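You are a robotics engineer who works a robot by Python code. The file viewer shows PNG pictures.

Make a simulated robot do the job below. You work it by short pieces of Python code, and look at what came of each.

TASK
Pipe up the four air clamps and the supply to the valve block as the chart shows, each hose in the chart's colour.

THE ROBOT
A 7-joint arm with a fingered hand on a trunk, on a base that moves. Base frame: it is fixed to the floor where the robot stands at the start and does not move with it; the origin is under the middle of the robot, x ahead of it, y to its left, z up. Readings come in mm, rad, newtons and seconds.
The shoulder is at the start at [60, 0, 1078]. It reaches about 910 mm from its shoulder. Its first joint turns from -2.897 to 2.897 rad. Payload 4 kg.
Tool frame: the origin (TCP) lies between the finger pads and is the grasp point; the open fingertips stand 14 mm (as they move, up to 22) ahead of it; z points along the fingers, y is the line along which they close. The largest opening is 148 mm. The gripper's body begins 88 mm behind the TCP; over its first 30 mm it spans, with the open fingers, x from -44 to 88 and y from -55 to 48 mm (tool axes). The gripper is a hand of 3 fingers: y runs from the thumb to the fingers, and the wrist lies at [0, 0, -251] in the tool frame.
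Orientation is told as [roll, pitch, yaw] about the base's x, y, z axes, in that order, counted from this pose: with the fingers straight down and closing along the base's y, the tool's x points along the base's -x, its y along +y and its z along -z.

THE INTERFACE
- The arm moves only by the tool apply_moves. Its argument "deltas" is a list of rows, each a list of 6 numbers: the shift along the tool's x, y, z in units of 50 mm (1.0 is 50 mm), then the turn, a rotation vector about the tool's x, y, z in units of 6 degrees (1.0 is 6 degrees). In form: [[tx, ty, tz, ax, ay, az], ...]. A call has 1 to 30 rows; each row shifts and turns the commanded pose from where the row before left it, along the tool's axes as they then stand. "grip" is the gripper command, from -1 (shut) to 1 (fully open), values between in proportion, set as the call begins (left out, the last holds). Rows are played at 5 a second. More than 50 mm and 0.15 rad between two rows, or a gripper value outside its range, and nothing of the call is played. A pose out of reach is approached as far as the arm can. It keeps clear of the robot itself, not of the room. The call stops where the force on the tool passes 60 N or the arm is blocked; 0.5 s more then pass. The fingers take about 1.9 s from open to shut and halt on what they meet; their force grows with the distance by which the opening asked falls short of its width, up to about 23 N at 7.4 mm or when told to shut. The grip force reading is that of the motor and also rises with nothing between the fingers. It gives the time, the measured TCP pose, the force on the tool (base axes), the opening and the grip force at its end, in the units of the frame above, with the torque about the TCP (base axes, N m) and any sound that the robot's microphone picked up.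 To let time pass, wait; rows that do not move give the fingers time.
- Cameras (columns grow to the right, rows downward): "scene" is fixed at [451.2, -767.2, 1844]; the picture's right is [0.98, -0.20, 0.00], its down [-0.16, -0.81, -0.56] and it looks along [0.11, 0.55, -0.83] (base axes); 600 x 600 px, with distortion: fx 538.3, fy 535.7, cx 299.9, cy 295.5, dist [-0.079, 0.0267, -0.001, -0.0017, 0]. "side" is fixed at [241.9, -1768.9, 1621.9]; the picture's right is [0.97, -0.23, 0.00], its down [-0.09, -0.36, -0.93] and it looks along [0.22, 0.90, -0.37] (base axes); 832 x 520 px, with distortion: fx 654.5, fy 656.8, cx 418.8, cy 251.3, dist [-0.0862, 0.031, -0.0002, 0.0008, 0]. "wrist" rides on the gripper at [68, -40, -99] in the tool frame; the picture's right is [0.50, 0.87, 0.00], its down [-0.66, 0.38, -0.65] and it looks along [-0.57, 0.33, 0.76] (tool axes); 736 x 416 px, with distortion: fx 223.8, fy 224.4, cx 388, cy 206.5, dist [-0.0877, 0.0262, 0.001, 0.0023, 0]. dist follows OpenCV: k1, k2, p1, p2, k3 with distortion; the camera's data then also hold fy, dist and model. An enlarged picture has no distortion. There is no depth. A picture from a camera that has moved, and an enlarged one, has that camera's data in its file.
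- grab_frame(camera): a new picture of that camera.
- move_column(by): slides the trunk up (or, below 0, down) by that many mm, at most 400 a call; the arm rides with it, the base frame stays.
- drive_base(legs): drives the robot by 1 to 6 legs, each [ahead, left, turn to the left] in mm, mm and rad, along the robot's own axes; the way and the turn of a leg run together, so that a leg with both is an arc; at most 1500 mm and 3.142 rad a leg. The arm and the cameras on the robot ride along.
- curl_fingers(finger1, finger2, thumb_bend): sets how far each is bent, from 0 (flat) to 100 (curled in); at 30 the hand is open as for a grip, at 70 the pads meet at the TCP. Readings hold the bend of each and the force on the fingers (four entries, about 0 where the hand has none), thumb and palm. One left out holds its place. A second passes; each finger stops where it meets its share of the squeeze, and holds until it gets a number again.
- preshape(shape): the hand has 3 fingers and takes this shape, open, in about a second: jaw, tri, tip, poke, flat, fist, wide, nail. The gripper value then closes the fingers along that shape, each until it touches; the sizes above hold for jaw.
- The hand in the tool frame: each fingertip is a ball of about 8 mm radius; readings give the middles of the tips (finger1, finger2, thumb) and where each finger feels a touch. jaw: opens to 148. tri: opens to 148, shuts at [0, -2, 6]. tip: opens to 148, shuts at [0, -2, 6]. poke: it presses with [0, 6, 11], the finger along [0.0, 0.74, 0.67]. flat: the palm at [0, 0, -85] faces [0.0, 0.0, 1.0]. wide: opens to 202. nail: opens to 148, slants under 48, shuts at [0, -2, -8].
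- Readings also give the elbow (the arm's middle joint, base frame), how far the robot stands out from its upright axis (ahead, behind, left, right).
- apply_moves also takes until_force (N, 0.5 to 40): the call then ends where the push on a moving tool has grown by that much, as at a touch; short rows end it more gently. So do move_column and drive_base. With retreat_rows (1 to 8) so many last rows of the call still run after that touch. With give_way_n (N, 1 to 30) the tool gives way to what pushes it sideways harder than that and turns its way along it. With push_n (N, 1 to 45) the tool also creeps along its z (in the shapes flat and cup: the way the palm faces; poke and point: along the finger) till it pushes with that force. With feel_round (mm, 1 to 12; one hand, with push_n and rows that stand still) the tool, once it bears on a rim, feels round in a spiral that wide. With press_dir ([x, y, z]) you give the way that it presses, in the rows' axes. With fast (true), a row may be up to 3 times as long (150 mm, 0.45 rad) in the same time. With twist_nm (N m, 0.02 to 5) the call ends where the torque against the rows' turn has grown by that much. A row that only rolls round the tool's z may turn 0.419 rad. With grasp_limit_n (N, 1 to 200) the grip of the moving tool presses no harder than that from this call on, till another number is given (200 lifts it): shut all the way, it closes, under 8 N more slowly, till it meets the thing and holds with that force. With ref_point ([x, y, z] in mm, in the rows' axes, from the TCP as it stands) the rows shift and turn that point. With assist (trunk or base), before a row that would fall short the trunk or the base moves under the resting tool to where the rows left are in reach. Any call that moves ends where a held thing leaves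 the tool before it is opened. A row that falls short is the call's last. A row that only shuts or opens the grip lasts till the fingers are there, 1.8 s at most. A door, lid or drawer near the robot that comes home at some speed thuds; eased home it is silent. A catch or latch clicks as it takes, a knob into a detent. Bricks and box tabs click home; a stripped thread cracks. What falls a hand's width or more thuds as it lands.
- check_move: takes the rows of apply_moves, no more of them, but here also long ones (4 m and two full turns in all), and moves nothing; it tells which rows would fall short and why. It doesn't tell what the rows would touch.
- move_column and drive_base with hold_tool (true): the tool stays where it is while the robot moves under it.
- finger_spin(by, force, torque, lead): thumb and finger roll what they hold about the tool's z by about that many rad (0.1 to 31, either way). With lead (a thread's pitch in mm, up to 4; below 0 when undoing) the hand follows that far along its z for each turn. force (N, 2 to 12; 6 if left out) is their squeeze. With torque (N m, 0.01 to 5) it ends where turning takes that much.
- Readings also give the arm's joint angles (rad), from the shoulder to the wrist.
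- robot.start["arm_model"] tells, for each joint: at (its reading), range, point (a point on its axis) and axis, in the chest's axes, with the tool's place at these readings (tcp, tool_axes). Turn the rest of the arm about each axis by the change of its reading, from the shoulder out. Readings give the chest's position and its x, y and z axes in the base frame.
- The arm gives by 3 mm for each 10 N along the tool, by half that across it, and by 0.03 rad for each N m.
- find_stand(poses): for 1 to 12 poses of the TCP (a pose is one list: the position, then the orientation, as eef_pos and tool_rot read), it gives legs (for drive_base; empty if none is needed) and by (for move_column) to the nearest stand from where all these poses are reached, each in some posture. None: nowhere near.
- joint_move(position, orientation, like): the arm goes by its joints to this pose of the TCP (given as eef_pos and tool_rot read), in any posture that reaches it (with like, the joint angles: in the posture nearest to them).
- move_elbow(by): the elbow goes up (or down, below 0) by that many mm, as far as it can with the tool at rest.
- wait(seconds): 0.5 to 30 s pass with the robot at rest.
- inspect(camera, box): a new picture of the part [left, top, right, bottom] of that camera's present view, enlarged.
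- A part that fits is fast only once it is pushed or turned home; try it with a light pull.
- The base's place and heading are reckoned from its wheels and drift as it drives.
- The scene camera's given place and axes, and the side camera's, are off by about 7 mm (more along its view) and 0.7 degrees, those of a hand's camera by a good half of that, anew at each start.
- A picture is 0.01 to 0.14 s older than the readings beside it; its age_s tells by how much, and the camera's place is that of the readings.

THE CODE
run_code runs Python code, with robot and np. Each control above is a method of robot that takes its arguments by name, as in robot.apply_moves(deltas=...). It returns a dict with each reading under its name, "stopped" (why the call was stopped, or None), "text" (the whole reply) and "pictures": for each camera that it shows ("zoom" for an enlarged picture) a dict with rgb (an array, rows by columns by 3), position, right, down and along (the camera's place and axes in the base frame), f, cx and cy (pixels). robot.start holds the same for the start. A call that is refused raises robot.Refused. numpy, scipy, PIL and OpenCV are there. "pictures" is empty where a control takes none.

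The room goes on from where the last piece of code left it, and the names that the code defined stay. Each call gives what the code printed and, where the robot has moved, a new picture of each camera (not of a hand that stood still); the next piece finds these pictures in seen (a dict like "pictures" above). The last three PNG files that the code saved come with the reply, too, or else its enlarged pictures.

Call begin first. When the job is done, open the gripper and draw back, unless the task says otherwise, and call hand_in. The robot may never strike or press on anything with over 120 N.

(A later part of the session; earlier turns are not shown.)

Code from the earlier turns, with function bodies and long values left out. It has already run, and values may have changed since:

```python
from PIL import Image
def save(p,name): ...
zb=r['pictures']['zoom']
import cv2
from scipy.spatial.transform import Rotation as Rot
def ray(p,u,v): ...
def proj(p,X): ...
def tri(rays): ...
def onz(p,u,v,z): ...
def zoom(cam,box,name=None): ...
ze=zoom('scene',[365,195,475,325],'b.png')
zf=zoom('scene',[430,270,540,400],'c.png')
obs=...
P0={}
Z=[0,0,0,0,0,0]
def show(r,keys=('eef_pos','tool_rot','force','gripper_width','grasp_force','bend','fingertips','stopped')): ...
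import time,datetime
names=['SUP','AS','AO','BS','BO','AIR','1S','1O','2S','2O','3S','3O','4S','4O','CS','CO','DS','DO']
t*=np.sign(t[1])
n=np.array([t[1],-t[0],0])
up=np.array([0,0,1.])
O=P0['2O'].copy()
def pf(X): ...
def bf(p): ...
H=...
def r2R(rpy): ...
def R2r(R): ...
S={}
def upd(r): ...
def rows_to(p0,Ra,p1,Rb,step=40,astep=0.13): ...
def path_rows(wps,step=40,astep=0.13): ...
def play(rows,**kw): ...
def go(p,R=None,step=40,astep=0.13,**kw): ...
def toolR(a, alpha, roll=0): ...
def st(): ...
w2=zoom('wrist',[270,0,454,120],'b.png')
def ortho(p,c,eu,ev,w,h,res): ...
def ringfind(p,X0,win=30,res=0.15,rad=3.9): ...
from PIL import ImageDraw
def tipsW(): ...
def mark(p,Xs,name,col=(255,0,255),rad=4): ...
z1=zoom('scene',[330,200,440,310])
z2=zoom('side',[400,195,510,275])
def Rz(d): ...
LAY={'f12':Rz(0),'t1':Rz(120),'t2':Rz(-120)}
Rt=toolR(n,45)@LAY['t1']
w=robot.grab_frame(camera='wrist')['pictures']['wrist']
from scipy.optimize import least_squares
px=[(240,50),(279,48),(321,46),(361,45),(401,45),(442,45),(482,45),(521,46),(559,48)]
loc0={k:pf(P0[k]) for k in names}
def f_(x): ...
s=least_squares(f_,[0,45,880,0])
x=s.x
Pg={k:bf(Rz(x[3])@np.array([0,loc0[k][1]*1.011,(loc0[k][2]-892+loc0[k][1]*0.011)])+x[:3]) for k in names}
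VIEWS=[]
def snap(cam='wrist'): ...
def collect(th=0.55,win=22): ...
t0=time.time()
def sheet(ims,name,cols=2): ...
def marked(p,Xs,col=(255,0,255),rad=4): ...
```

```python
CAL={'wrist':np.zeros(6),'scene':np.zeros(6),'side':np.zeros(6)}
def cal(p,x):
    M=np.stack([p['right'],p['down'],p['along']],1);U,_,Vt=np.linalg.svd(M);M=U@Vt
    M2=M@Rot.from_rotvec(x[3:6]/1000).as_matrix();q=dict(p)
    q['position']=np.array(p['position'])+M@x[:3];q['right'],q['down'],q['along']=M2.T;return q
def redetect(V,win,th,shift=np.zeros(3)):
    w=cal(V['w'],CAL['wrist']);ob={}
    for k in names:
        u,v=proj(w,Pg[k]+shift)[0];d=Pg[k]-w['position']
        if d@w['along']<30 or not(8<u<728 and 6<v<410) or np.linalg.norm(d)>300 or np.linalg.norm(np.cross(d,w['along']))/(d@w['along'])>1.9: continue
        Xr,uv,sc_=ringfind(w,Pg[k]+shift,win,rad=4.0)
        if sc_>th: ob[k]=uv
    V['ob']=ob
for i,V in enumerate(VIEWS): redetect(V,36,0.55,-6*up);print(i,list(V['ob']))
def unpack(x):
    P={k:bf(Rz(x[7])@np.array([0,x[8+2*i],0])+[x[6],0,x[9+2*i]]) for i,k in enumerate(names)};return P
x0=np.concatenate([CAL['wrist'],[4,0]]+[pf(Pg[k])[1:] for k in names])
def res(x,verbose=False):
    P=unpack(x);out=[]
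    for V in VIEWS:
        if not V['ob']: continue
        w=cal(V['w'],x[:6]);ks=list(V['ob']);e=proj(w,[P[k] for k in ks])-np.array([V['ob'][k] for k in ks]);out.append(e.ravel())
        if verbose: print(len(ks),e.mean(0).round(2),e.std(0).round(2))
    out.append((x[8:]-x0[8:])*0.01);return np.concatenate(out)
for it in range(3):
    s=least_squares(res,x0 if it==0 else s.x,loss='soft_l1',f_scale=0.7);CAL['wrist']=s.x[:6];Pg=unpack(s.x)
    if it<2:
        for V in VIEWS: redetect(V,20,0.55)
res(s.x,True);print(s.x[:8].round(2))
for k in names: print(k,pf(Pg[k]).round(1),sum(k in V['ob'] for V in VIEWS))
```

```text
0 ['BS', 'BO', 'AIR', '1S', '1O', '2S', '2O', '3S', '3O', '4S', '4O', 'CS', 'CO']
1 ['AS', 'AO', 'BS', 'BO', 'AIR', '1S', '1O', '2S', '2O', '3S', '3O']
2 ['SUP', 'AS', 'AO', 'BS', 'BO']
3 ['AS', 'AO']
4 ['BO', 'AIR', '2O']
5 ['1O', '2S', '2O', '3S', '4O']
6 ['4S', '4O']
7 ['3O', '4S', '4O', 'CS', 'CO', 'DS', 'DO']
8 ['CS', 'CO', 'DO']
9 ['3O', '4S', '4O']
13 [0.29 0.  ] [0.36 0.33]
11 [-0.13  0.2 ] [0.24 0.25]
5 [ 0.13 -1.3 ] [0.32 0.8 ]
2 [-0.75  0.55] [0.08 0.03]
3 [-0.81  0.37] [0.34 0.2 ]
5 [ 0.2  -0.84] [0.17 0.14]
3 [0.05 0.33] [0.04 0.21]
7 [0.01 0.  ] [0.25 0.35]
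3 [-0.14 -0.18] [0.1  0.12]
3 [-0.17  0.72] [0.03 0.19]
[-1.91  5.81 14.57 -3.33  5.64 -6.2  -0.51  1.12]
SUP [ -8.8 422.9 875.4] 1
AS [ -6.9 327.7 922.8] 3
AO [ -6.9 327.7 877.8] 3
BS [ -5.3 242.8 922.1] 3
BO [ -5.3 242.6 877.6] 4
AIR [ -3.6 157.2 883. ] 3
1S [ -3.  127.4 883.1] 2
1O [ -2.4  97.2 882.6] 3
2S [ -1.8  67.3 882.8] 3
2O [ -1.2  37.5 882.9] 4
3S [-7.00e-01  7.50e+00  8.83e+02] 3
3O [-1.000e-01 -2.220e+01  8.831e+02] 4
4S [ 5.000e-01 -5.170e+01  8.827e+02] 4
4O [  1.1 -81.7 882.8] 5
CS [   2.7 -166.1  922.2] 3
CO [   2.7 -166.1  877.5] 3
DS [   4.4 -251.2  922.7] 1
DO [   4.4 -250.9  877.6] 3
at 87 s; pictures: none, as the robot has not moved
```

```python
Pold=dict(Pg);n0,t0_,O0=n.copy(),t.copy(),O.copy()
n=Rz(s.x[7])@n0;t=Rz(s.x[7])@t0_;O=Pg['2O']*[1,1,0]
for k in names: print(k,pf(Pg[k]).round(1),end='; ')
# plug features seen in two wrist views / fixed cameras
wA=cal(w2,CAL['wrist']);wB=cal(w,CAL['wrist'])
Xt,e=tri([ray(wA,432,374),ray(wB,441,116)]);print('\nY1 tip',pf(Xt),e)
fo={k:[(o[0][0],o[0][1:]),(o[1][0],o[1][1:])] for k,o in obs.items() if k in names}
def camfit(x):
    D=Rz(x[12]);dt=np.array([x[13],x[14],0]);out=[]
    def C(p,c):
        q=cal(p,c);q['position']=D@(q['position']-O)+O+dt
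        for a in ('right','down','along'): q[a]=D@q[a]
        return q
    return C
def resf(x):
    C=camfit(x);out=[]
    for k,(a,b) in fo.items():
        out.append((proj(C(a[0],x[:6]),Pg[k])[0]-a[1])/1.0);out.append((proj(C(b[0],x[6:12]),Pg[k])[0]-b[1])/1.0)
    out.append((proj(C(zb,x[:6]),Xt)[0]-(209,306))/3);out.append((proj(C(ze,x[6:12]),Xt)[0]-(188,421))/3)
    out.append(x[:12]/np.array([7,7,15,9,9,9]*2));out.append(x[12:]/[1.5,30,30]);return np.concatenate(out)
sf=least_squares(resf,np.zeros(15));print(sf.x.round(1),np.sqrt(np.mean(sf.fun**2)),np.abs(sf.fun).max())
_C=camfit(sf.x);XF=sf.x.copy()
def C(p,cam):
    if cam=='wrist': return cal(p,CAL['wrist'])
    return _C(p,XF[:6] if cam=='side' else XF[6:12])
for k in ['redtip','redbody','ytip','ybody']:
    o=obs[k];X,e=tri([ray(C(o[0][0],'side'),*o[0][1:]),ray(C(o[1][0],'scene'),*o[1][1:])]);print(k,pf(X).round(1),np.round(e,1))
X,e=tri([ray(C(z1,'scene'),428,452),ray(C(z2,'side'),544,371)]);print('f2 tip',pf(X),e,pf(O0+n0*-68.78+t0_*-63.57+up*957.1))
Image.fromarray(ortho(wA,Xt-30*n+10*t,-t,-n,120,100,0.125)[0]).save('a.png')
```

```text
SUP [  0.  385.5 875.4]; AS [  0.  290.2 922.8]; AO [  0.  290.2 877.8]; BS [  0.  205.3 922.1]; BO [  0.  205.1 877.6]; AIR [ -0.  119.7 883. ]; 1S [ -0.   89.9 883.1]; 1O [ -0.   59.6 882.6]; 2S [  0.   29.7 882.8]; 2O [  0.    0.  882.9]; 3S [ -0.  -30.1 883. ]; 3O [  0.  -59.8 883.1]; 4S [ -0.  -89.3 882.7]; 4O [  -0.  -119.3  882.8]; CS [   0.  -203.6  922.2]; CO [  -0.  -203.7  877.5]; DS [  -0.  -288.8  922.7]; DO [  -0.  -288.5  877.6]; 
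Y1 tip [-41.74587995 -35.51001022 854.05475514] [0.9684507412710782, 0.9684507412711381]
[ -1.8   1.6   4.2   2.4   1.1  10.9   0.9   0.8   6.6   9.8 -10.1  -6.3
   0.8 -12.9  12.1] 0.8375428480707974 3.570143442921468
redtip [ -59.  -296.8  846.5] [0.4 0.4]
redbody [ -62.  -270.8  848. ] [0.9 0.9]
ytip [-38.6 -35.2 846.6] [0.5 0.5]
ybody [-39.2  -8.4 847.3] [0.7 0.7]
f2 tip [ -69.73907472 -101.47731784  959.39325071] [0.5287250856352688, 0.5287250856352524] [-69.50007466 -99.77196742 957.1       ]
at 87 s; pictures: a.png
```

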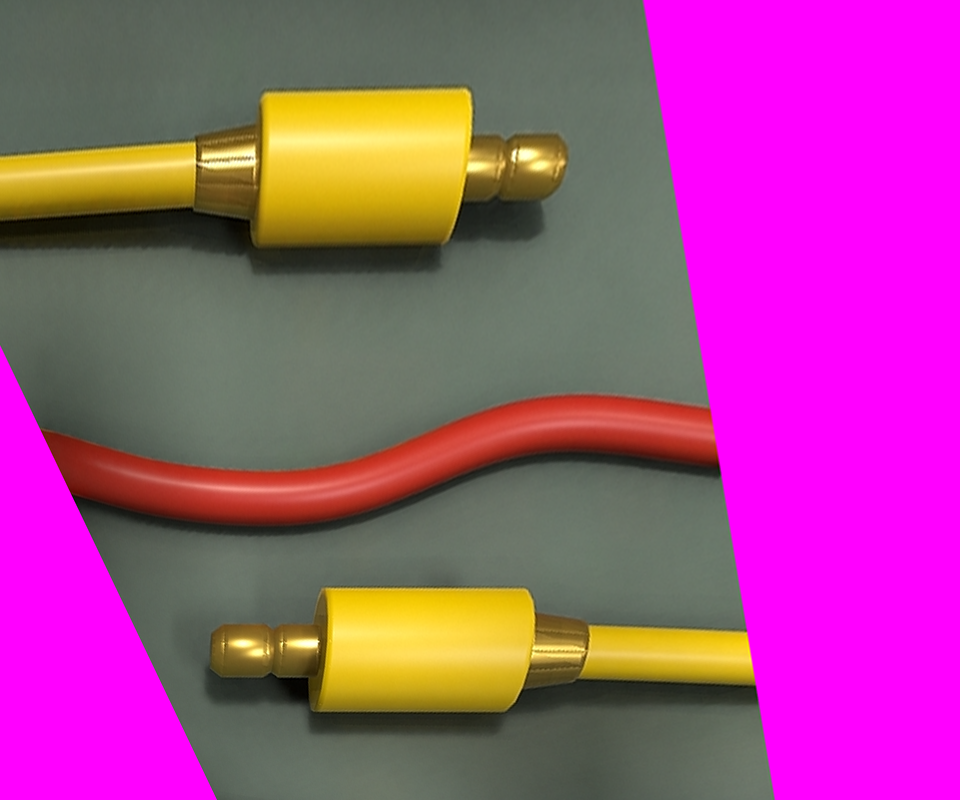

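```python
for nm,a,b in [('leverC corner',(436,99),(209,120)),('foot',(440,138),(206,138)),('block top corner',(385,213),(113,103)),('plate corner',(612,514),(338,556))]:
    X,e=tri([ray(C(zb,'side'),*a),ray(C(zf,'scene'),*b)]);print(nm,pf(X).round(1),np.round(e,1))
ZP=847.3
PL={}
for k,v in H.items():
    a,b=[onz(C(q[0],'scene'),q[1],q[2],ZP) for q in v]; PL[k]=(a,b);print(k,pf(a).round(0),pf(b).round(0))
L1=LAY['t1'];PIN=np.array([0,9.2,6.])
def pose_for(pinch,a,alpha=42,roll=0):
    G=toolR(a,alpha,roll);return np.array(pinch)-G@PIN,G@L1
def pinchW(): return S['p']+S['R']@L1.T@PIN
def chk(wps,**k): print(robot.check_move(deltas=path_rows(wps,step=150,astep=0.5))['text'])
wps=[pose_for(bf([-130,50,1000]),n),pose_for(PL['R'][0]+up*70,t)]
chk(wps)
```

```text
leverC corner [ -23.8 -210.9 1023.4] [1.5 1.5]
foot [ -16.  -206.8  999.7] [0.7 0.7]
block top corner [ 6.000e-01 -1.420e+02  9.323e+02] [0.7 0.7]
plate corner [  -3.7 -345.4  845. ] [2.4 2.4]
Y1 [-47. 516. 847.] [-38.  -8. 847.]
Y2 [-195.  514.  847.] [-197.  -10.  847.]
B1 [-122.  384.  847.] [-127. -138.  847.]
R [-88. 252. 847.] [ -60. -270.  847.]
B2 [-152.  150.  847.] [-150. -372.  847.]
B3 [-222.  178.  847.] [-222. -345.  847.]
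B4 [-278.  252.  847.] [-278. -273.  847.]
Y3 [-102.  -17.  847.] [-101. -539.  847.]
Y4 [-246.   50.  847.] [-246. -473.  847.]
every row is in reach
fingertips at the last pose, as now bent (base frame): [[684.0, 187.0, 924.0], [663.0, 147.0, 964.0], [636.0, 163.0, 926.0]]
at 87 s; pictures: scene, wrist, side
```

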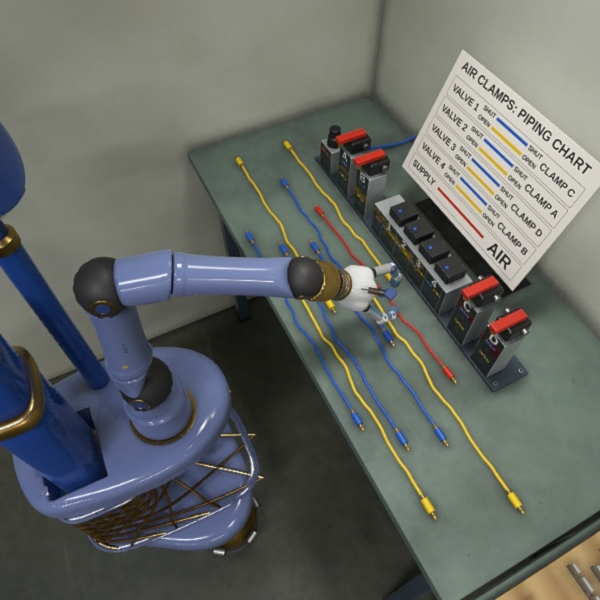

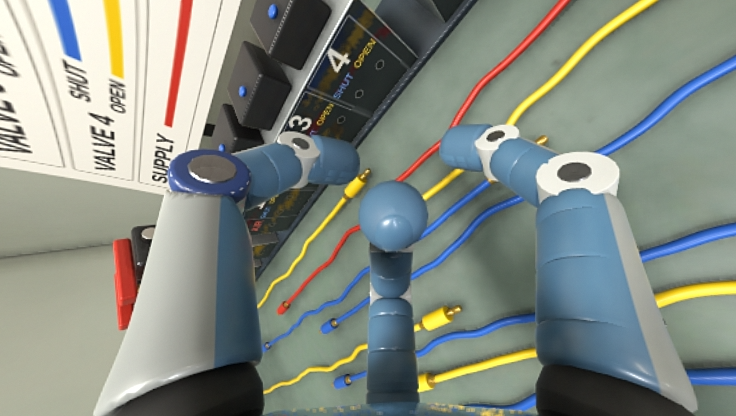

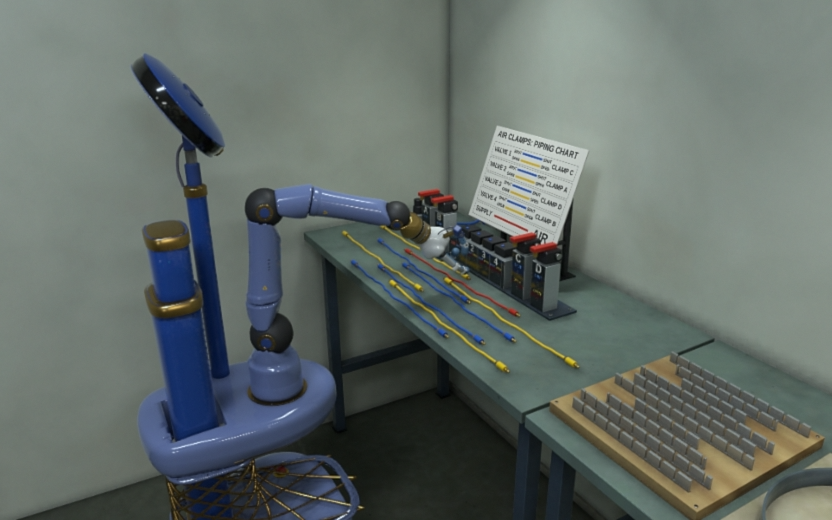

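```python
AM=robot.start['arm_model'];q0=np.array(AM['at']);AP=np.array(AM['point']);AX=np.array(AM['axis']);AX/=np.linalg.norm(AX,axis=1)[:,None];QR=np.array(AM['range'])
def fk(q,full=False):
    R=np.eye(3);p=np.zeros(3);pts=[]
    for i in range(7):
        pts.append(R@AP[i]+p);Ri=Rot.from_rotvec(AX[i]*(q[i]-q0[i])).as_matrix();p=p+R@(AP[i]-Ri@AP[i]);R=R@Ri
    r=S['r'];Cm=np.array(r['chest axes']).T;c=np.array(r['chest position'])
    P=c+Cm@(R@AM['tcp']+p);Rt=Cm@R@np.array(AM['tool_axes']).T
    return (P,Rt,c+np.array(pts)@Cm.T) if full else (P,Rt)
P_,R_=fk(S['r']['joint angles']);print(P_-S['p'],Rot.from_matrix(R_.T@S['R']).as_rotvec())
home=pose_for(bf([-150,0,1000]),n,45)
for k in PL:
    for e,a in ((0,t),(1,-t)):
        pp=PL[k][e];wp=[home,pose_for(pp+up*120,a,45),pose_for(pp,a,45)]
        tx=robot.check_move(deltas=path_rows(wp,step=150,astep=0.5))['text'];print(k,e,tx.split('fingertips')[0][:330])
```

```text
[-1.66194467 -0.52958513 -1.7517415 ] [-0.00083101  0.00209334 -0.00028651]
Y1 0 would fall short: row 6, 7 (row 6: the arm is stretched; short by 83.0 mm and 0.244 rad; the last pose is in reach with the trunk moved by 150.0 mm; with assist the robot looks for a place from which the rows are in reach)

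Y1 1 would fall short: row 6, 7 (row 6: joint 6, 7 at its end (1 is at the shoulder); short by 17.0 mm and 0.192 rad; another posture of the arm reaches the last pose; with assist the robot looks for a place from which the rows are in reach)

Y2 0 every row is in reach

Y2 1 every row is in reach

B1 0 every row is in reach

B1 1 every row is in reach

R 0 every row is in reach

R 1 would fall short: row 6 (row 6: joint 7 at its end (1 is at the shoulder); short by 4.0 mm and 0.017 rad; another posture of the arm reaches the last pose; with assist the robot looks for a place from which the rows are in reach)

B2 0 every row is in reach

B2 1 every row is in reach

B3 0 every row is in reach

B3 1 every row is in reach

B4 0 every row is in reach

B4 1 every row is in reach

Y3 0 every row is in reach

Y3 1 would fall short: row 6, 7 (row 6: the arm is stretched; short by 64.0 mm and 0.175 rad; the last pose is in reach with the trunk moved by 50.0 mm; with assist the robot looks for a place from which the rows are in reach)

Y4 0 every row is in reach

Y4 1 every row is in reach
at 87 s; pictures: scene, wrist, side
```

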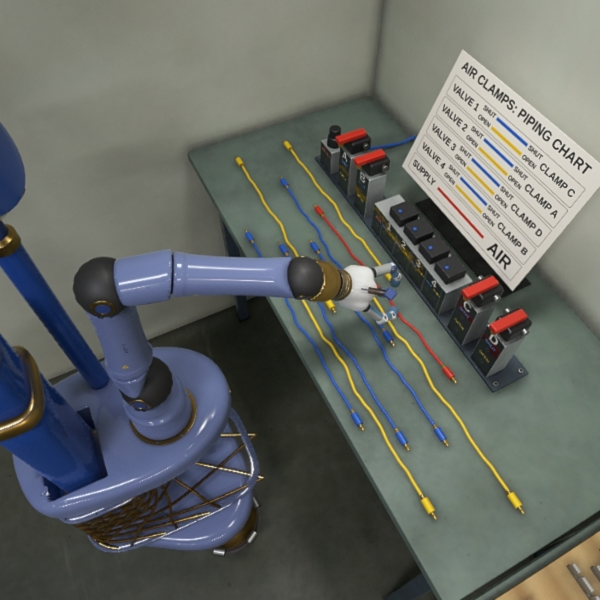

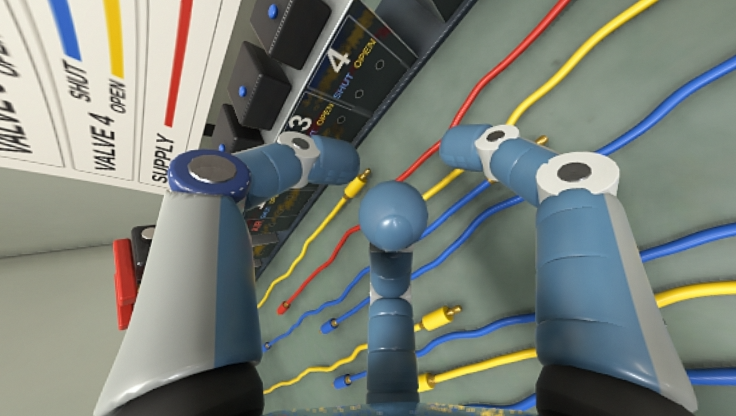

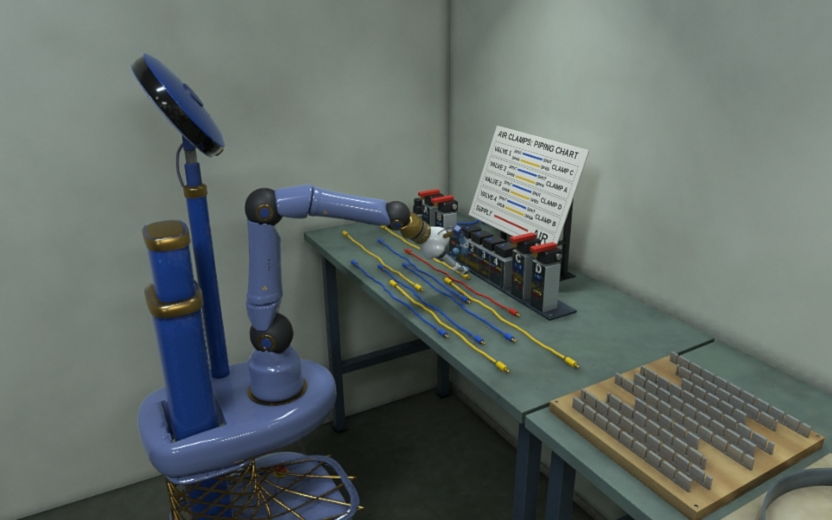

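```python
def fingers(b,b2=None):
    return upd(robot.curl_fingers(finger1=b,thumb_bend=b if b2 is None else b2))
play(path_rows([pose_for(bf([-130,50,1000]),n,45),pose_for(bf([-120,230,980]),t,45),pose_for(PL['R'][0]+up*45,t,45)]));st()
fingers(60);show(S['r'],('bend','fingertips'))
def wz(X,half=45,name=None):
    # enlarged wrist picture centred on X, calibrated
    w=C(snap(),'wrist');u,v=proj(w,X)[0];d=np.linalg.norm(X-w['position']);h=max(35,half*224/d);wd=h*736/416
    u=np.clip(u,wd,736-wd);v=np.clip(v,h,416-h)
    return C(zoom('wrist',[u-wd,v-h,u+wd,v+h],name),'wrist')
def fz(cam,X,half=60,name=None):
    p=C(robot.start['pictures'][cam],cam);u,v=proj(p,X)[0];H_,W_=p['rgb'].shape[:2];h=half*p['f']/np.linalg.norm(X-p['position']);wd=h*W_/H_
    return C(zoom(cam,[u-wd,v-h,u+wd,v+h],name),cam)
zw=wz(PL['R'][0],45,'a.png');zs=fz('side',PL['R'][0]+up*40-t*30,110,'b.png')
```

```text
pf [-86.4 241.4 890.5] rot [-0.462, 0.66, -1.962] F [0.3, -0.8, 0.2] q [0.12 0.62 0.44 1.1  0.53 1.33 0.63] elb [-403.   -9. 1062.] bend [55.0, 100.0, 56.0] ff [0.0, 0.1, 0.0, 0.1, 0.0, 0.0] t 92.3 
{'bend': [60.0, 100.0, 61.0], 'fingertips': [[23.5, 13.2, 6.3], [18.7, -11.2, -44.9], [-0.5, -18.2, -2.3]]}
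at 93 s; pictures: scene, wrist, side, a.png, b.png
```

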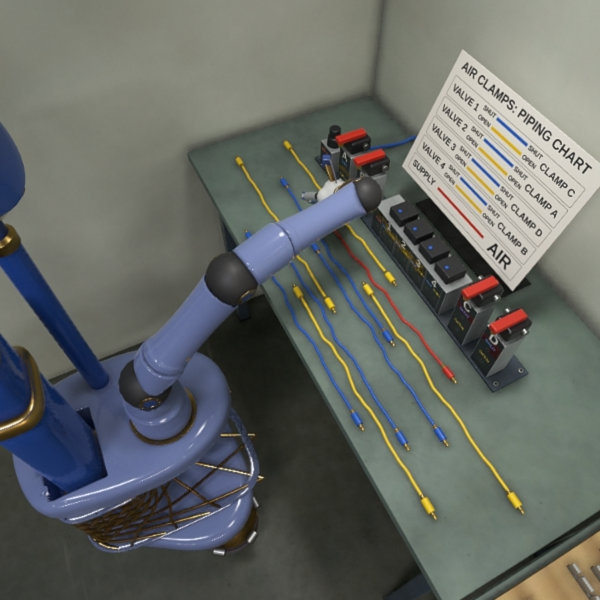

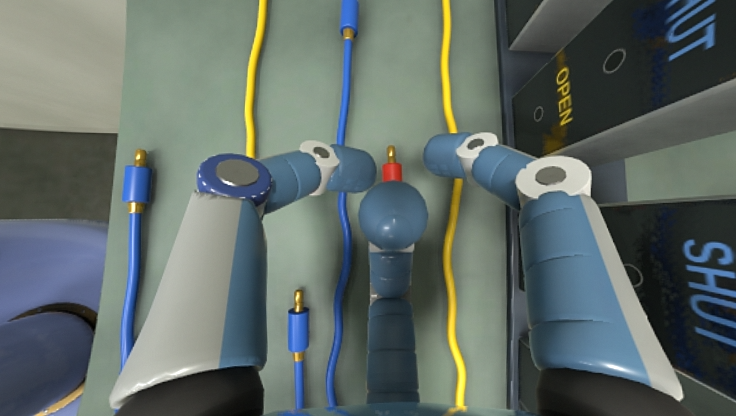

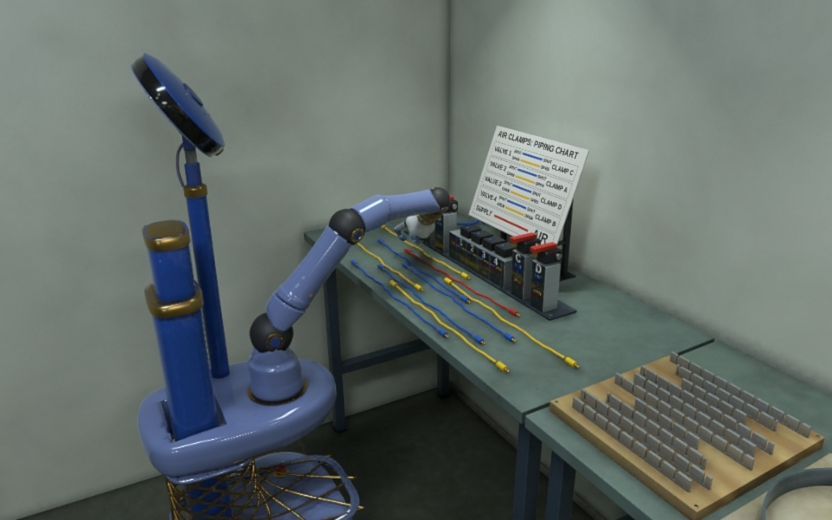

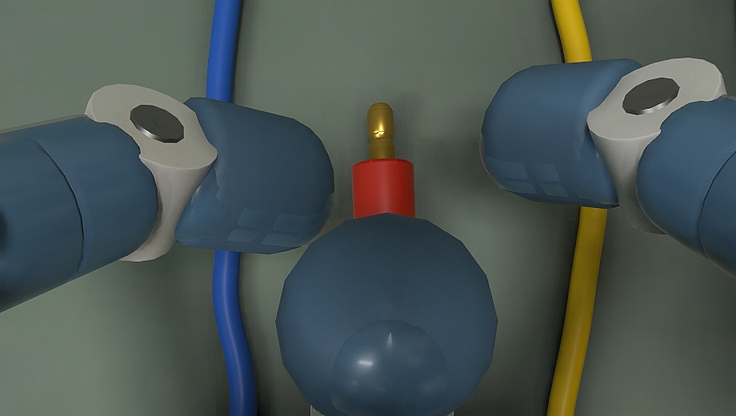

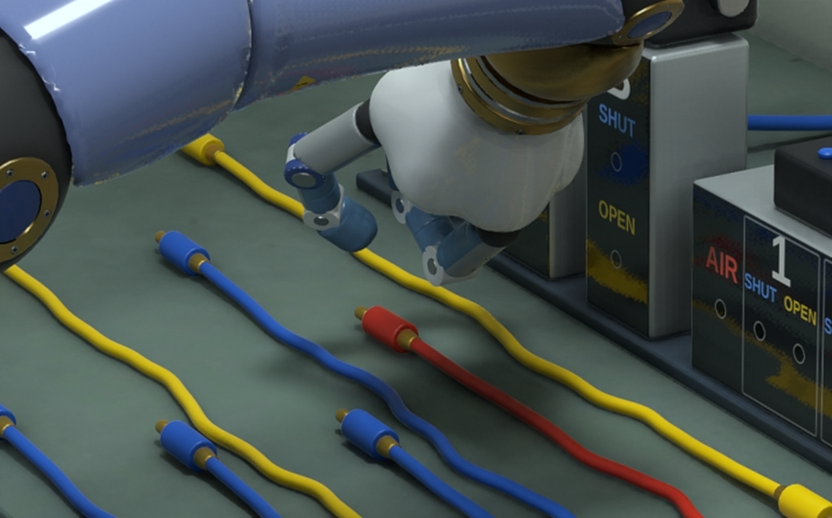

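```python
def gt(): return (np.array(S['r']['fingertips'])@L1.T).round(1).tolist()
for b in [(60,60),(60,50),(60,50),(60,40),(60,40),(60,55),(60,60),(65,65),(65,65),(60,60)]:
    fingers(*b);print(b,S['r']['bend'],S['r']['fingertips'],S['r']['finger forces'])
upd(robot.wait(seconds=1));print(S['r']['bend'],S['r']['fingertips'])
```

```text
(60, 60) [60.0, 100.0, 61.0] [[23.5, 13.2, 6.3], [18.7, -11.2, -44.9], [-0.5, -18.2, -2.3]] [0.1, 0.0, 0.0, 0.0, 0.0, 0.0]
(60, 50) [60.0, 100.0, 42.0] [[23.5, 13.2, 6.3], [18.7, -11.2, -44.9], [-0.1, -35.2, 0.8]] [0.0, 0.0, 0.0, 0.0, 0.0, 0.1]
(60, 50) [60.0, 100.0, 42.0] [[23.5, 13.2, 6.3], [18.7, -11.2, -44.9], [-0.1, -35.2, 0.8]] [0.0, 0.0, 0.0, 0.1, 0.1, 0.0]
(60, 40) [60.0, 100.0, 36.0] [[23.5, 13.2, 6.3], [18.7, -11.2, -44.9], [-0.2, -54.6, 2.2]] [0.0, 0.0, 0.1, 0.1, 0.0, 0.1]
(60, 40) [60.0, 100.0, 38.0] [[23.5, 13.2, 6.3], [18.7, -11.2, -44.9], [-0.7, -52.7, 2.0]] [0.1, 0.0, 0.1, 0.2, 0.0, 0.0]
(60, 55) [60.0, 100.0, 56.0] [[23.5, 13.2, 6.3], [18.7, -11.2, -44.9], [-0.2, -26.8, -1.5]] [0.1, 0.0, 0.0, 0.0, 0.0, 0.0]
(60, 60) [60.0, 100.0, 61.0] [[23.5, 13.2, 6.3], [18.7, -11.2, -44.9], [0.7, -18.0, -1.4]] [0.1, 0.0, 0.1, 0.0, 0.0, 0.0]
(65, 65) [65.0, 100.0, 66.0] [[14.9, 7.9, 5.4], [18.7, -11.2, -44.9], [-0.8, -9.8, -1.3]] [0.1, 0.0, 0.1, 0.1, 0.1, 0.0]
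(65, 65) [65.0, 100.0, 66.0] [[14.9, 7.9, 5.4], [18.7, -11.2, -44.9], [-0.8, -9.8, -1.3]] [0.0, 0.0, 0.1, 0.0, 0.0, 0.0]
(60, 60) [60.0, 100.0, 61.0] [[22.6, 13.6, 5.6], [18.7, -11.2, -44.9], [-0.3, -17.7, -1.2]] [0.0, 0.0, 0.1, 0.0, 0.1, 0.0]
[60.0, 100.0, 61.0] [[22.6, 13.6, 5.6], [18.7, -11.2, -44.9], [-0.3, -17.7, -1.2]]
at 103 s; pictures: scene, wrist, side
```

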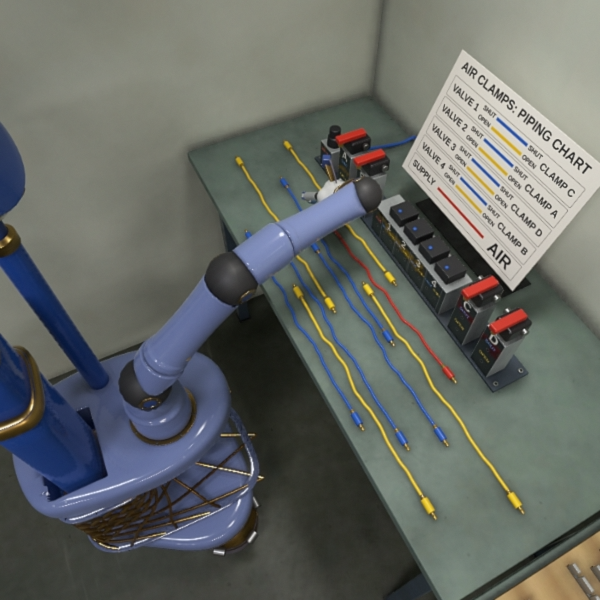

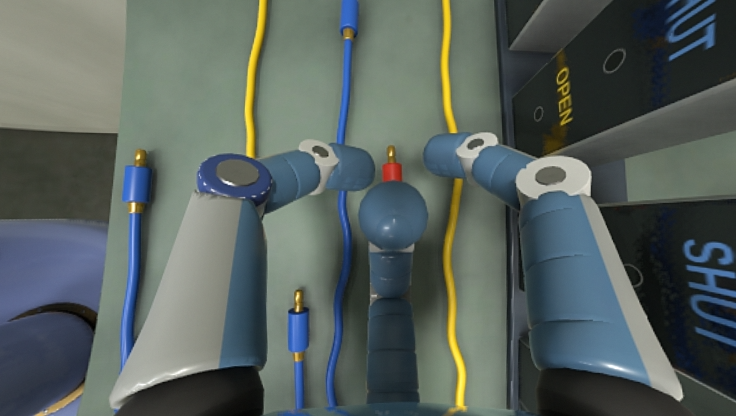

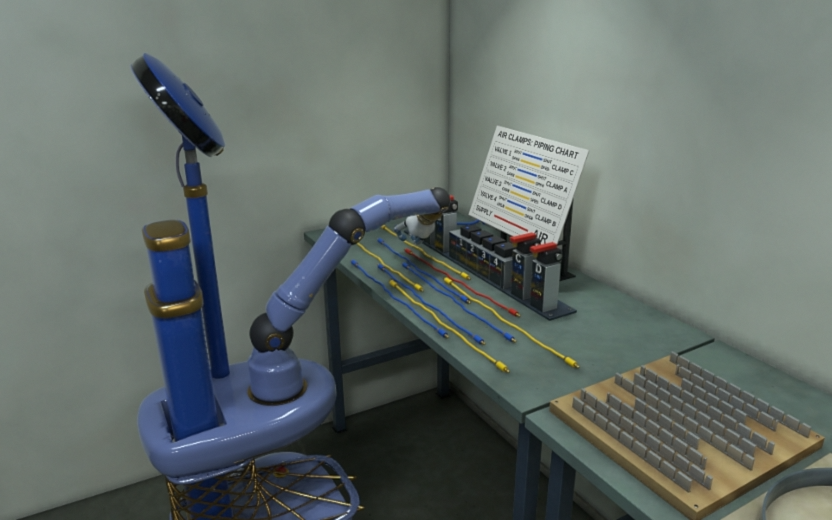

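```python
go(*pose_for(bf([-150,250,960]),t,45))
upd(robot.preshape(shape='jaw'));upd(robot.apply_moves(deltas=[Z]*3,grip=-0.35));print(S['r']['bend'],S['r']['fingertips'])
for i in range(2): upd(robot.curl_fingers(finger2=100));print(S['r']['bend'],S['r']['fingertips'])
for b in [(60,60),(60,60),(65,65),(67,67),(60,60),(55,55)]:
    fingers(*b);print(b,S['r']['bend'],S['r']['fingertips'])
```

```text
[58.0, 58.0, 57.0] [[27.4, 14.7, 4.9], [-27.3, 15.3, 6.0], [0.2, -32.0, 6.0]]
[57.0, 84.0, 57.0] [[27.3, 16.0, 5.4], [8.6, -4.2, -17.7], [0.2, -32.0, 6.0]]
[57.0, 99.0, 36.0] [[27.3, 16.0, 5.4], [17.8, -10.9, -43.3], [0.2, -32.0, 6.0]]
(60, 60) [60.0, 100.0, 61.0] [[22.3, 13.2, 6.4], [18.0, -9.7, -45.4], [0.1, -19.4, -0.6]]
(60, 60) [60.0, 100.0, 61.0] [[22.3, 13.2, 6.4], [18.0, -9.7, -45.4], [0.5, -18.7, -2.4]]
(65, 65) [65.0, 100.0, 66.0] [[14.3, 9.3, 6.8], [18.0, -9.7, -45.4], [0.2, -9.8, -2.1]]
(67, 67) [67.0, 100.0, 68.0] [[11.9, 6.9, 6.3], [18.0, -9.7, -45.4], [0.6, -6.8, -0.7]]
(60, 60) [60.0, 100.0, 61.0] [[22.8, 12.7, 5.2], [18.0, -9.7, -45.4], [-0.2, -19.4, -1.1]]
(55, 55) [55.0, 100.0, 56.0] [[30.9, 18.2, 5.6], [18.0, -9.7, -45.4], [0.2, -26.4, -1.0]]
at 116 s; pictures: scene, wrist, side
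```

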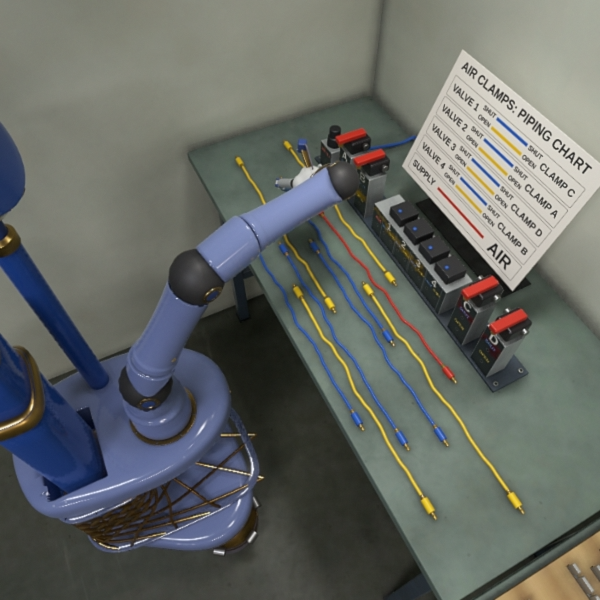

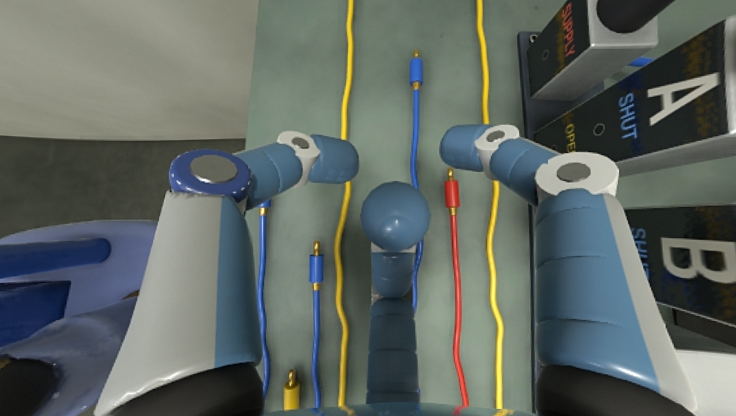

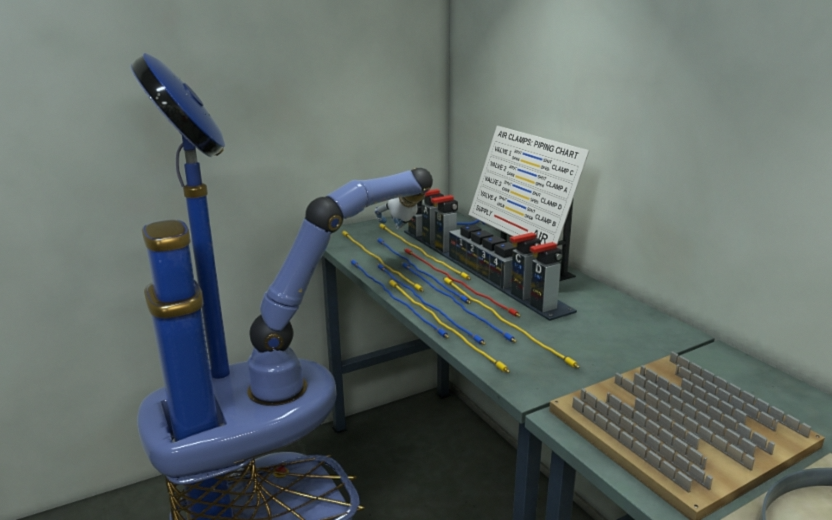

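```python
upd(robot.apply_moves(deltas=[Z]*6,grip=-0.2))
for i in range(2): upd(robot.curl_fingers(thumb_bend=100))
def fingers(b,b2=None): return upd(robot.curl_fingers(finger1=b,finger2=b if b2 is None else b2))
fingers(60);print(S['r']['bend'],S['r']['fingertips'])
L1=np.eye(3)
def pose_for(pinch,a,alpha=35,roll=0):
    G=toolR(a,alpha,roll);return np.array(pinch)-G@PIN,G
go(*pose_for(bf([-150,250,960]),t,35));st()
go(*pose_for(PL['R'][0]+up*35,t,35));st()
zw=wz(PL['R'][0],45,'a.png');zs=fz('side',PL['R'][0]+up*40-t*30,80,'b.png');zq=fz('scene',PL['R'][0]+up*40-t*30,80,'c.png')
```

```text
[60.0, 60.0, 100.0] [[22.9, 12.6, 5.0], [-23.7, 12.8, 6.1], [0.1, 27.4, -38.3]]
pf [-149.5  240.8  960. ] rot [0.608, -0.006, 0.287] F [-0.1, 0.2, -0.2] q [ 0.28  0.48  0.82  1.1   0.21  1.43 -1.17] elb [-446.  -20. 1094.] bend [60.0, 60.0, 100.0] ff [0.0, 0.0, 0.0, 0.0, 0.0, 0.0] t 126.3 
pf [-88.9 240.8 879.4] rot [0.614, 0.004, 0.288] F [0.4, -1.1, -0.6] q [ 0.19  0.69  0.75  1.02  0.12  1.35 -1.23] elb [-393.  -18. 1053.] bend [60.0, 60.0, 100.0] ff [0.1, 0.1, 0.0, 0.0, 0.0, 0.0] t 127.4
at 127 s; pictures: scene, wrist, side, a.png, b.png, c.png
```

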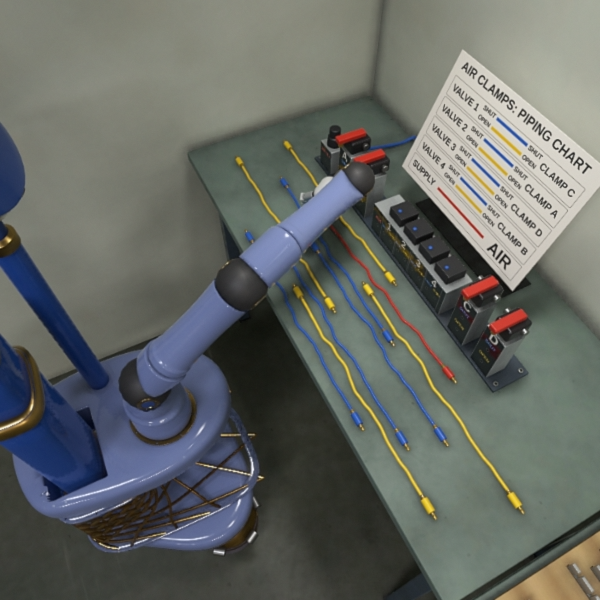

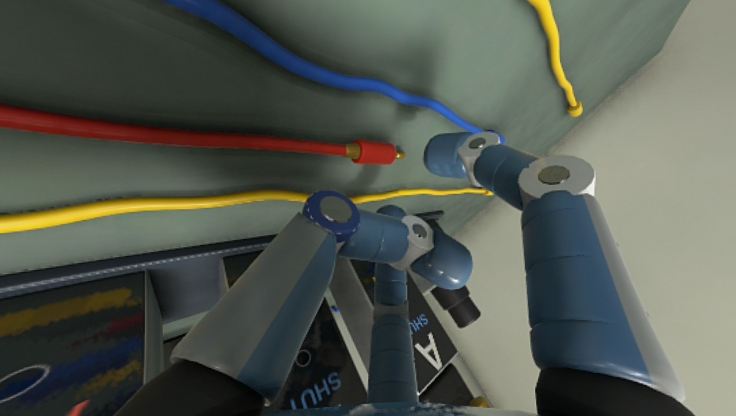

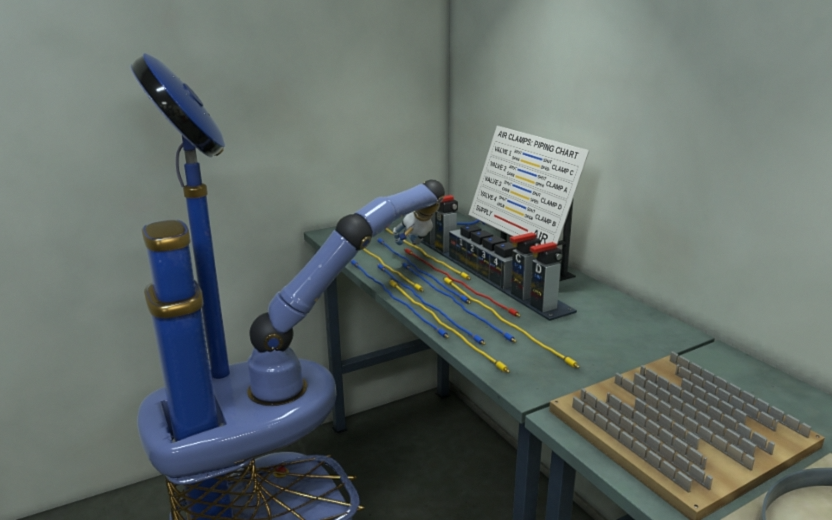

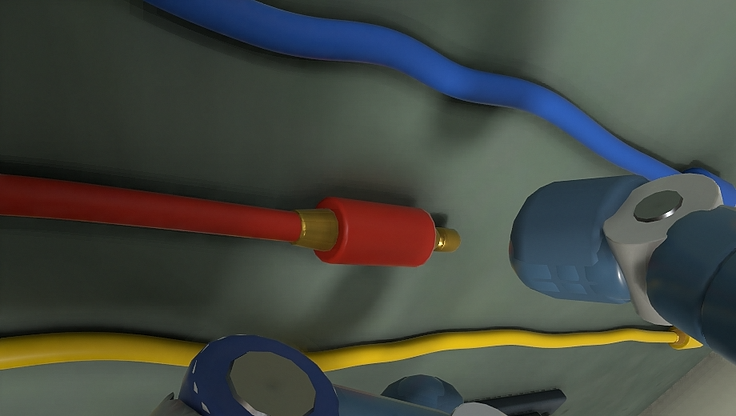

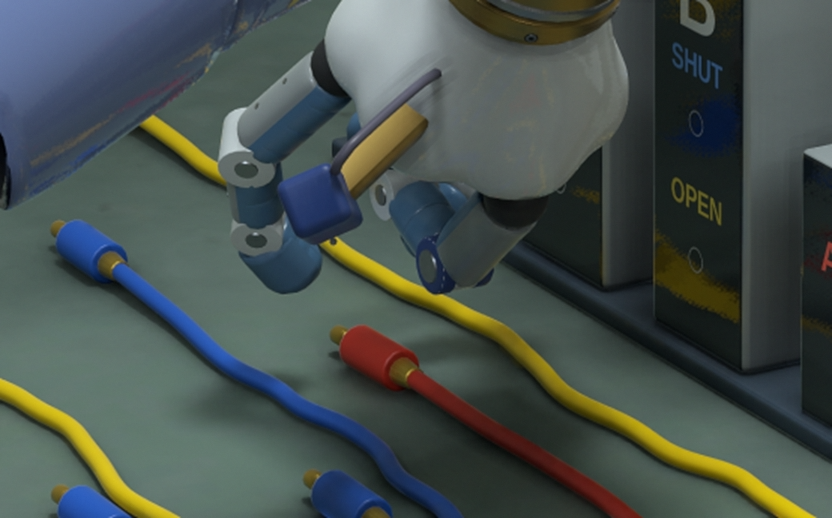

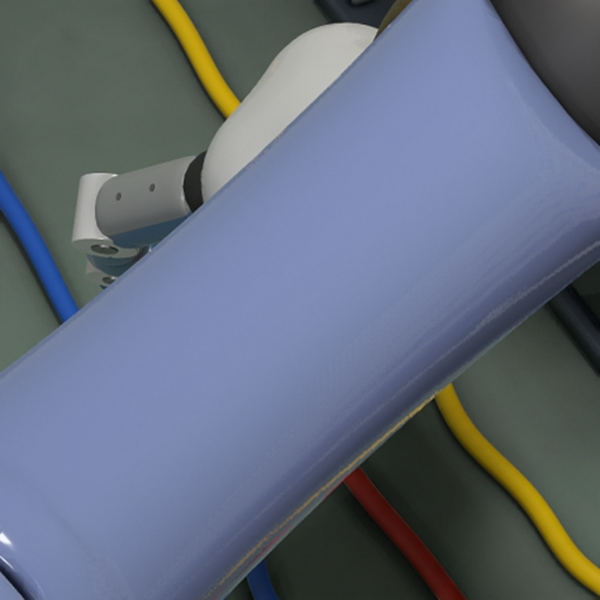

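```python
from scipy.ndimage import map_coordinates,gaussian_filter
DIM=dict(r=7.8,L=27.,nr=3.2,nl=14.)
def cscore(rgb,col):
    a=rgb.astype(np.float32);R,G,B=a[...,0],a[...,1],a[...,2];s=R+G+B+30
    if col=='R': return (R-np.maximum(G,B))/s*2
    if col=='Y': return (np.minimum(R,G)-B)/s*3
    if col=='B': return (B-0.5*(R+G)-0.6*(G-R))/s*3
    if col=='N': return (0.5*(R+G)-B+0.8*(R-G))/s*2.5
def outline(p,F,a,D=DIM):
    # F: centre of the sleeve's front face, a: axis. returns 3D points, outward 3D directions, kinds
    v=p['position']-F;vp=v-a*(v@a);d=np.linalg.norm(vp);e1=vp/d;e2=np.cross(a,e1);P=[];N=[];K=[]
    def side(r,ss,kind):
        c=r/d;sn=np.sqrt(1-c*c)
        for sg in (1,-1):
            for s_ in ss: nn=c*e1+sg*sn*e2;P.append(F+a*s_+r*nn);N.append(nn);K.append(kind)
    side(D['r'],np.linspace(-D['L']+2,-2,10),0)
    side(D['nr'],[3,4.5,8.5,9.5,10.5,11.5],1)
    for s_,sg in ((0,1),(-D['L'],-1)):
        vis=(v-a*s_)@a*sg>0
        for th in np.radians([-70,-60,-50,-40,40,50,60,70]):
            nn=(-1 if vis else 1)*np.cos(th)*e1+np.sin(th)*e2;P.append(F+a*s_+(D['r']-0.15)*nn);N.append(a*sg+0.0*nn);K.append(2)
    vis=(v-a*D['nl'])@a>0
    for th in np.radians([-30,0,30]):
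        nn=(-1 if vis else 1)*np.cos(th)*e1+np.sin(th)*e2;P.append(F+a*D['nl']+1.7*nn);N.append(a);K.append(3)
    return np.array(P),np.array(N),np.array(K)
def edges(p,col,F,a,rng,D=DIM,th=0.12):
    P,N,K=outline(p,F,a,D);uv=proj(p,P);n2=proj(p,P+0.3*N)-uv;n2/=np.linalg.norm(n2,axis=1)[:,None]
    # true image normal for the side lines
    ta=proj(p,P+0.3*a)-uv;ta/=np.linalg.norm(ta,axis=1)[:,None];m=K<2;n2[m]-=ta[m]*np.sum(n2[m]*ta[m],1)[:,None];n2/=np.linalg.norm(n2,axis=1)[:,None]
    sc=p['f']/((F-p['position'])@p['along']);key='_s'+col
    if key not in p: p[key]=gaussian_filter(cscore(p['rgb'],col),0.8);p['_sN']=gaussian_filter(cscore(p['rgb'],'N'),0.8)
    ss=np.arange(-rng*sc-3,rng*sc+3.01,0.25);out=[]
    for i in range(len(P)):
        im=p[key] if K[i] in (0,2) else p['_sN'];q=uv[i]+ss[:,None]*n2[i]
        if q.min()<1 or q[:,0].max()>im.shape[1]-2 or q[:,1].max()>im.shape[0]-2: continue
        g=map_coordinates(im,[q[:,1],q[:,0]],order=1);dd=g[:-16]-g[16:];dd=np.where(g[:-16]>0.2,dd,0);j=dd.argmax()
        if dd[j]>th and 0<j<len(dd)-1:
            gi,go_=g[max(0,j-4)],g[min(len(g)-1,j+20)];mid=0.5*(gi+go_);seg=g[j:j+17];k=np.argmin(np.abs(seg-mid));out.append((i,q[j+k],n2[i]))
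    return out,sc
def azel(a): return np.arctan2(a@t,a@n),np.arcsin(a@up)
def axis(az,el): return np.cos(el)*(np.cos(az)*n+np.sin(az)*t)+np.sin(el)*up
def fitplug(pics,col,F,a,prior=None,rngs=(3,2,1.2,0.8),dims=False):
    x=np.array([*F,*(np.array(azel(a))*30),DIM['r'],DIM['L'],DIM['nr'],DIM['nl']]);x0=x.copy()
    def un(x): return x[:3],axis(x[3]/30,x[4]/30),dict(r=x[5],L=x[6],nr=x[7],nl=x[8])
    for rg in rngs:
        E=[edges(p,col,*un(x)[:2],rg,un(x)[2]) for p in pics]
        def rs(x):
            F,a,D=un(x);o=[]
            for p,(e,sc) in zip(pics,E):
                if not e: continue
                uv=proj(p,outline(p,F,a,D)[0][[k[0] for k in e]]);o.append(np.sum((uv-[k[1] for k in e])*[k[2] for k in e],1)/sc)
            return np.concatenate(o)
        def ra(x):
            F,a,D=un(x);return np.concatenate([rs(x),(x[:5]-x0[:5])*0.02,(x[5:]-x0[5:])*(0.02 if dims else 20)]+([np.atleast_1d(prior(F,a))] if prior else []))
        ne=len(rs(x))
        def rob(x):
            r=ra(x);c=rg/4;r[:ne]=np.sign(r[:ne])*c*np.sqrt(np.log1p((r[:ne]/c)**2));return r
        x=least_squares(rob,x,max_nfev=30).x
    F,a,D=un(x);r=rs(x)
    return dict(F=F.copy(),a=a,D=D,n=[len(e[0]) for e in E],inl=int((np.abs(r)<0.35).sum()),med=float(np.median(np.abs(r))))
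def coarse(p,col,Cn,a,rad=14):
    # slide the sleeve's outline over the colour mask in the horizontal plane
    s_=np.cross(up,a);im,X=ortho(p,Cn,a,s_,2*rad+50,2*rad+40,0.5);m=(cscore(im,col)>0.3).astype(np.float32);m[(im==[255,0,255]).all(2)]=0
    v=p['position']-Cn;best=None
    for dz in range(-30,31,5):
        aa=Rz(dz)@a;pts=[]
        for s0 in (-13.5,13.5):
            for th in np.linspace(0,6.283,24): 
                q=aa*s0+7.8*(np.cos(th)*np.cross(up,aa)+np.sin(th)*up);q=q-v*q[2]/v[2];pts.append([q@a,q@s_])
        T=np.zeros((81,101),np.uint8);cv2.fillConvexPoly(T,cv2.convexHull(np.round(np.array(pts)*2+[50,40]).astype(np.int32)),1)
        T2=T.astype(np.float32)-0.7*(cv2.dilate(T,np.ones((9,9),np.uint8))-T);cc=cv2.matchTemplate(m,T2,cv2.TM_CCORR)/T.sum();i,j=np.unravel_index(cc.argmax(),cc.shape)
        if best is None or cc[i,j]>best[0]: best=(cc[i,j],X[i+40,j+50],aa)
    return best
def overlay(p,f):
    im=Image.fromarray(p['rgb'].astype(np.uint8));d=ImageDraw.Draw(im)
    for u,v in proj(p,outline(p,f['F'],f['a'],f['D'])[0]): d.ellipse([u-1,v-1,u+1,v+1],fill=(0,255,255))
    return np.array(im)
def pr(f,tag=''): print(tag,'F',pf(f['F']).round(1),'az/el',np.degrees(azel(f['a'])).round(1),f['n'],f['inl'],round(f['med'],2))
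b=coarse(zw,'R',PL['R'][0],t);print(b[0],pf(b[1]),b[2])
f1=fitplug([zw],'R',b[1]+13.5*b[2],b[2],prior=lambda F,a:[(F[2]-ZP)*5,a[2]*100],dims=True);pr(f1);print(f1['D'])
f2=fitplug([zs],'R',f1['F'],f1['a'],prior=lambda F,a:[(F[2]-ZP)*5,a[2]*100],dims=True);pr(f2);print(f2['D'])
sheet([overlay(zw,f1),overlay(zs,f2)],'a.png',1)
wc=C(seen['wrist'],'wrist')
for uv in [(335,209),(420,235)]:
    o,d=ray(wc,*uv);o=S['R'].T@(o-S['p']);d=S['R'].T@d;print(o.round(1),(o+d*(10-o[0])/d[0]).round(1))
```

```text
Traceback (most recent call last):
  File "code28", line 80, in <module>
    b=coarse(zw,'R',PL['R'][0],t);print(b[0],pf(b[1]),b[2])
  File "code28", line 72, in coarse
    T2=T.astype(np.float32)-0.7*(cv2.dilate(T,np.ones((9,9),np.uint8))-T);cc=cv2.matchTemplate(m,T2,cv2.TM_CCORR)/T.sum();i,j=np.unravel_index(cc.argmax(),cc.shape)
                                                                             ~~~~~~~~~~~~~~~~~^^^^^^^^^^^^^^^^^^^
cv2.error: OpenCV(4.12.0) /io/opencv/modules/imgproc/src/templmatch.cpp:1168: error: (-215:Assertion failed) (depth == CV_8U || depth == CV_32F) && type == _templ.type() && _img.dims() <= 2 in function 'matchTemplate'
at 127 s; pictures: none, as the robot has not moved
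```

```python
def coarse(p,col,Cn,a,rad=14,span=30):
    s_=np.cross(up,a);im,X=ortho(p,Cn,a,s_,2*rad+50,2*rad+40,0.5);m=(cscore(im,col)>0.3).astype(np.float32);m[(im==[255,0,255]).all(2)]=0
    v=p['position']-Cn;best=None
    for dz in range(-span,span+1,5):
        aa=Rz(dz)@a;pts=[]
        for s0 in (-13.5,13.5):
            for th in np.linspace(0,6.283,24): 
                q=aa*s0+7.8*(np.cos(th)*np.cross(up,aa)+np.sin(th)*up);q=q-v*q[2]/v[2];pts.append([q@a,q@s_])
        T=np.zeros((81,101),np.uint8);cv2.fillConvexPoly(T,cv2.convexHull(np.round(np.array(pts)*2+[50,40]).astype(np.int32)),1)
        T2=(T-0.7*(cv2.dilate(T,np.ones((9,9),np.uint8))-T)).astype(np.float32);cc=cv2.matchTemplate(m,T2,cv2.TM_CCORR)/T.sum();i,j=np.unravel_index(cc.argmax(),cc.shape)
        if best is None or cc[i,j]>best[0]: best=(cc[i,j],X[i+40,j+50],aa)
    return best
b=coarse(zw,'R',PL['R'][0],t);print(b[0],pf(b[1]),b[2])
f1=fitplug([zw],'R',b[1]+13.5*b[2],b[2],prior=lambda F,a:[(F[2]-ZP)*5,a[2]*100],dims=True);pr(f1);print(f1['D'])
f2=fitplug([zs],'R',f1['F'],f1['a'],prior=lambda F,a:[(F[2]-ZP)*5,a[2]*100],dims=True);pr(f2);print(f2['D'])
sheet([overlay(zw,f1),overlay(zs,f2)],'a.png',1)
wc=C(seen['wrist'],'wrist')
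for uv in [(335,209),(420,235)]:
    o,d=ray(wc,*uv);o=S['R'].T@(o-S['p']);d=S['R'].T@d;print(o.round(1),(o+d*(10-o[0])/d[0]).round(1))
```

```text
0.7464994605266022 [-83.17724737 257.43586176 847.3       ] [-0.2841582   0.95877741  0.        ]
 F [-84.9 267.1 847.3] az/el [93.  0.] [47] 47 0.05
{'r': np.float64(6.883938060446457), 'L': np.float64(25.792308299000094), 'nr': np.float64(2.8203606371000927), 'nl': np.float64(14.06346601179515)}
 F [-88.9 263.1 847.3] az/el [92.6  0. ] [47] 46 0.05
{'r': np.float64(6.680269598322379), 'L': np.float64(26.02210381072851), 'nr': np.float64(2.7564628807068), 'nl': np.float64(13.59843964344867)}
[ 55.8 -32.8 -91. ] [ 10.  -24.1 -41.8]
[ 55.8 -32.8 -91. ] [ 10.    7.4 -37.7]
at 127 s; pictures: a.png
```

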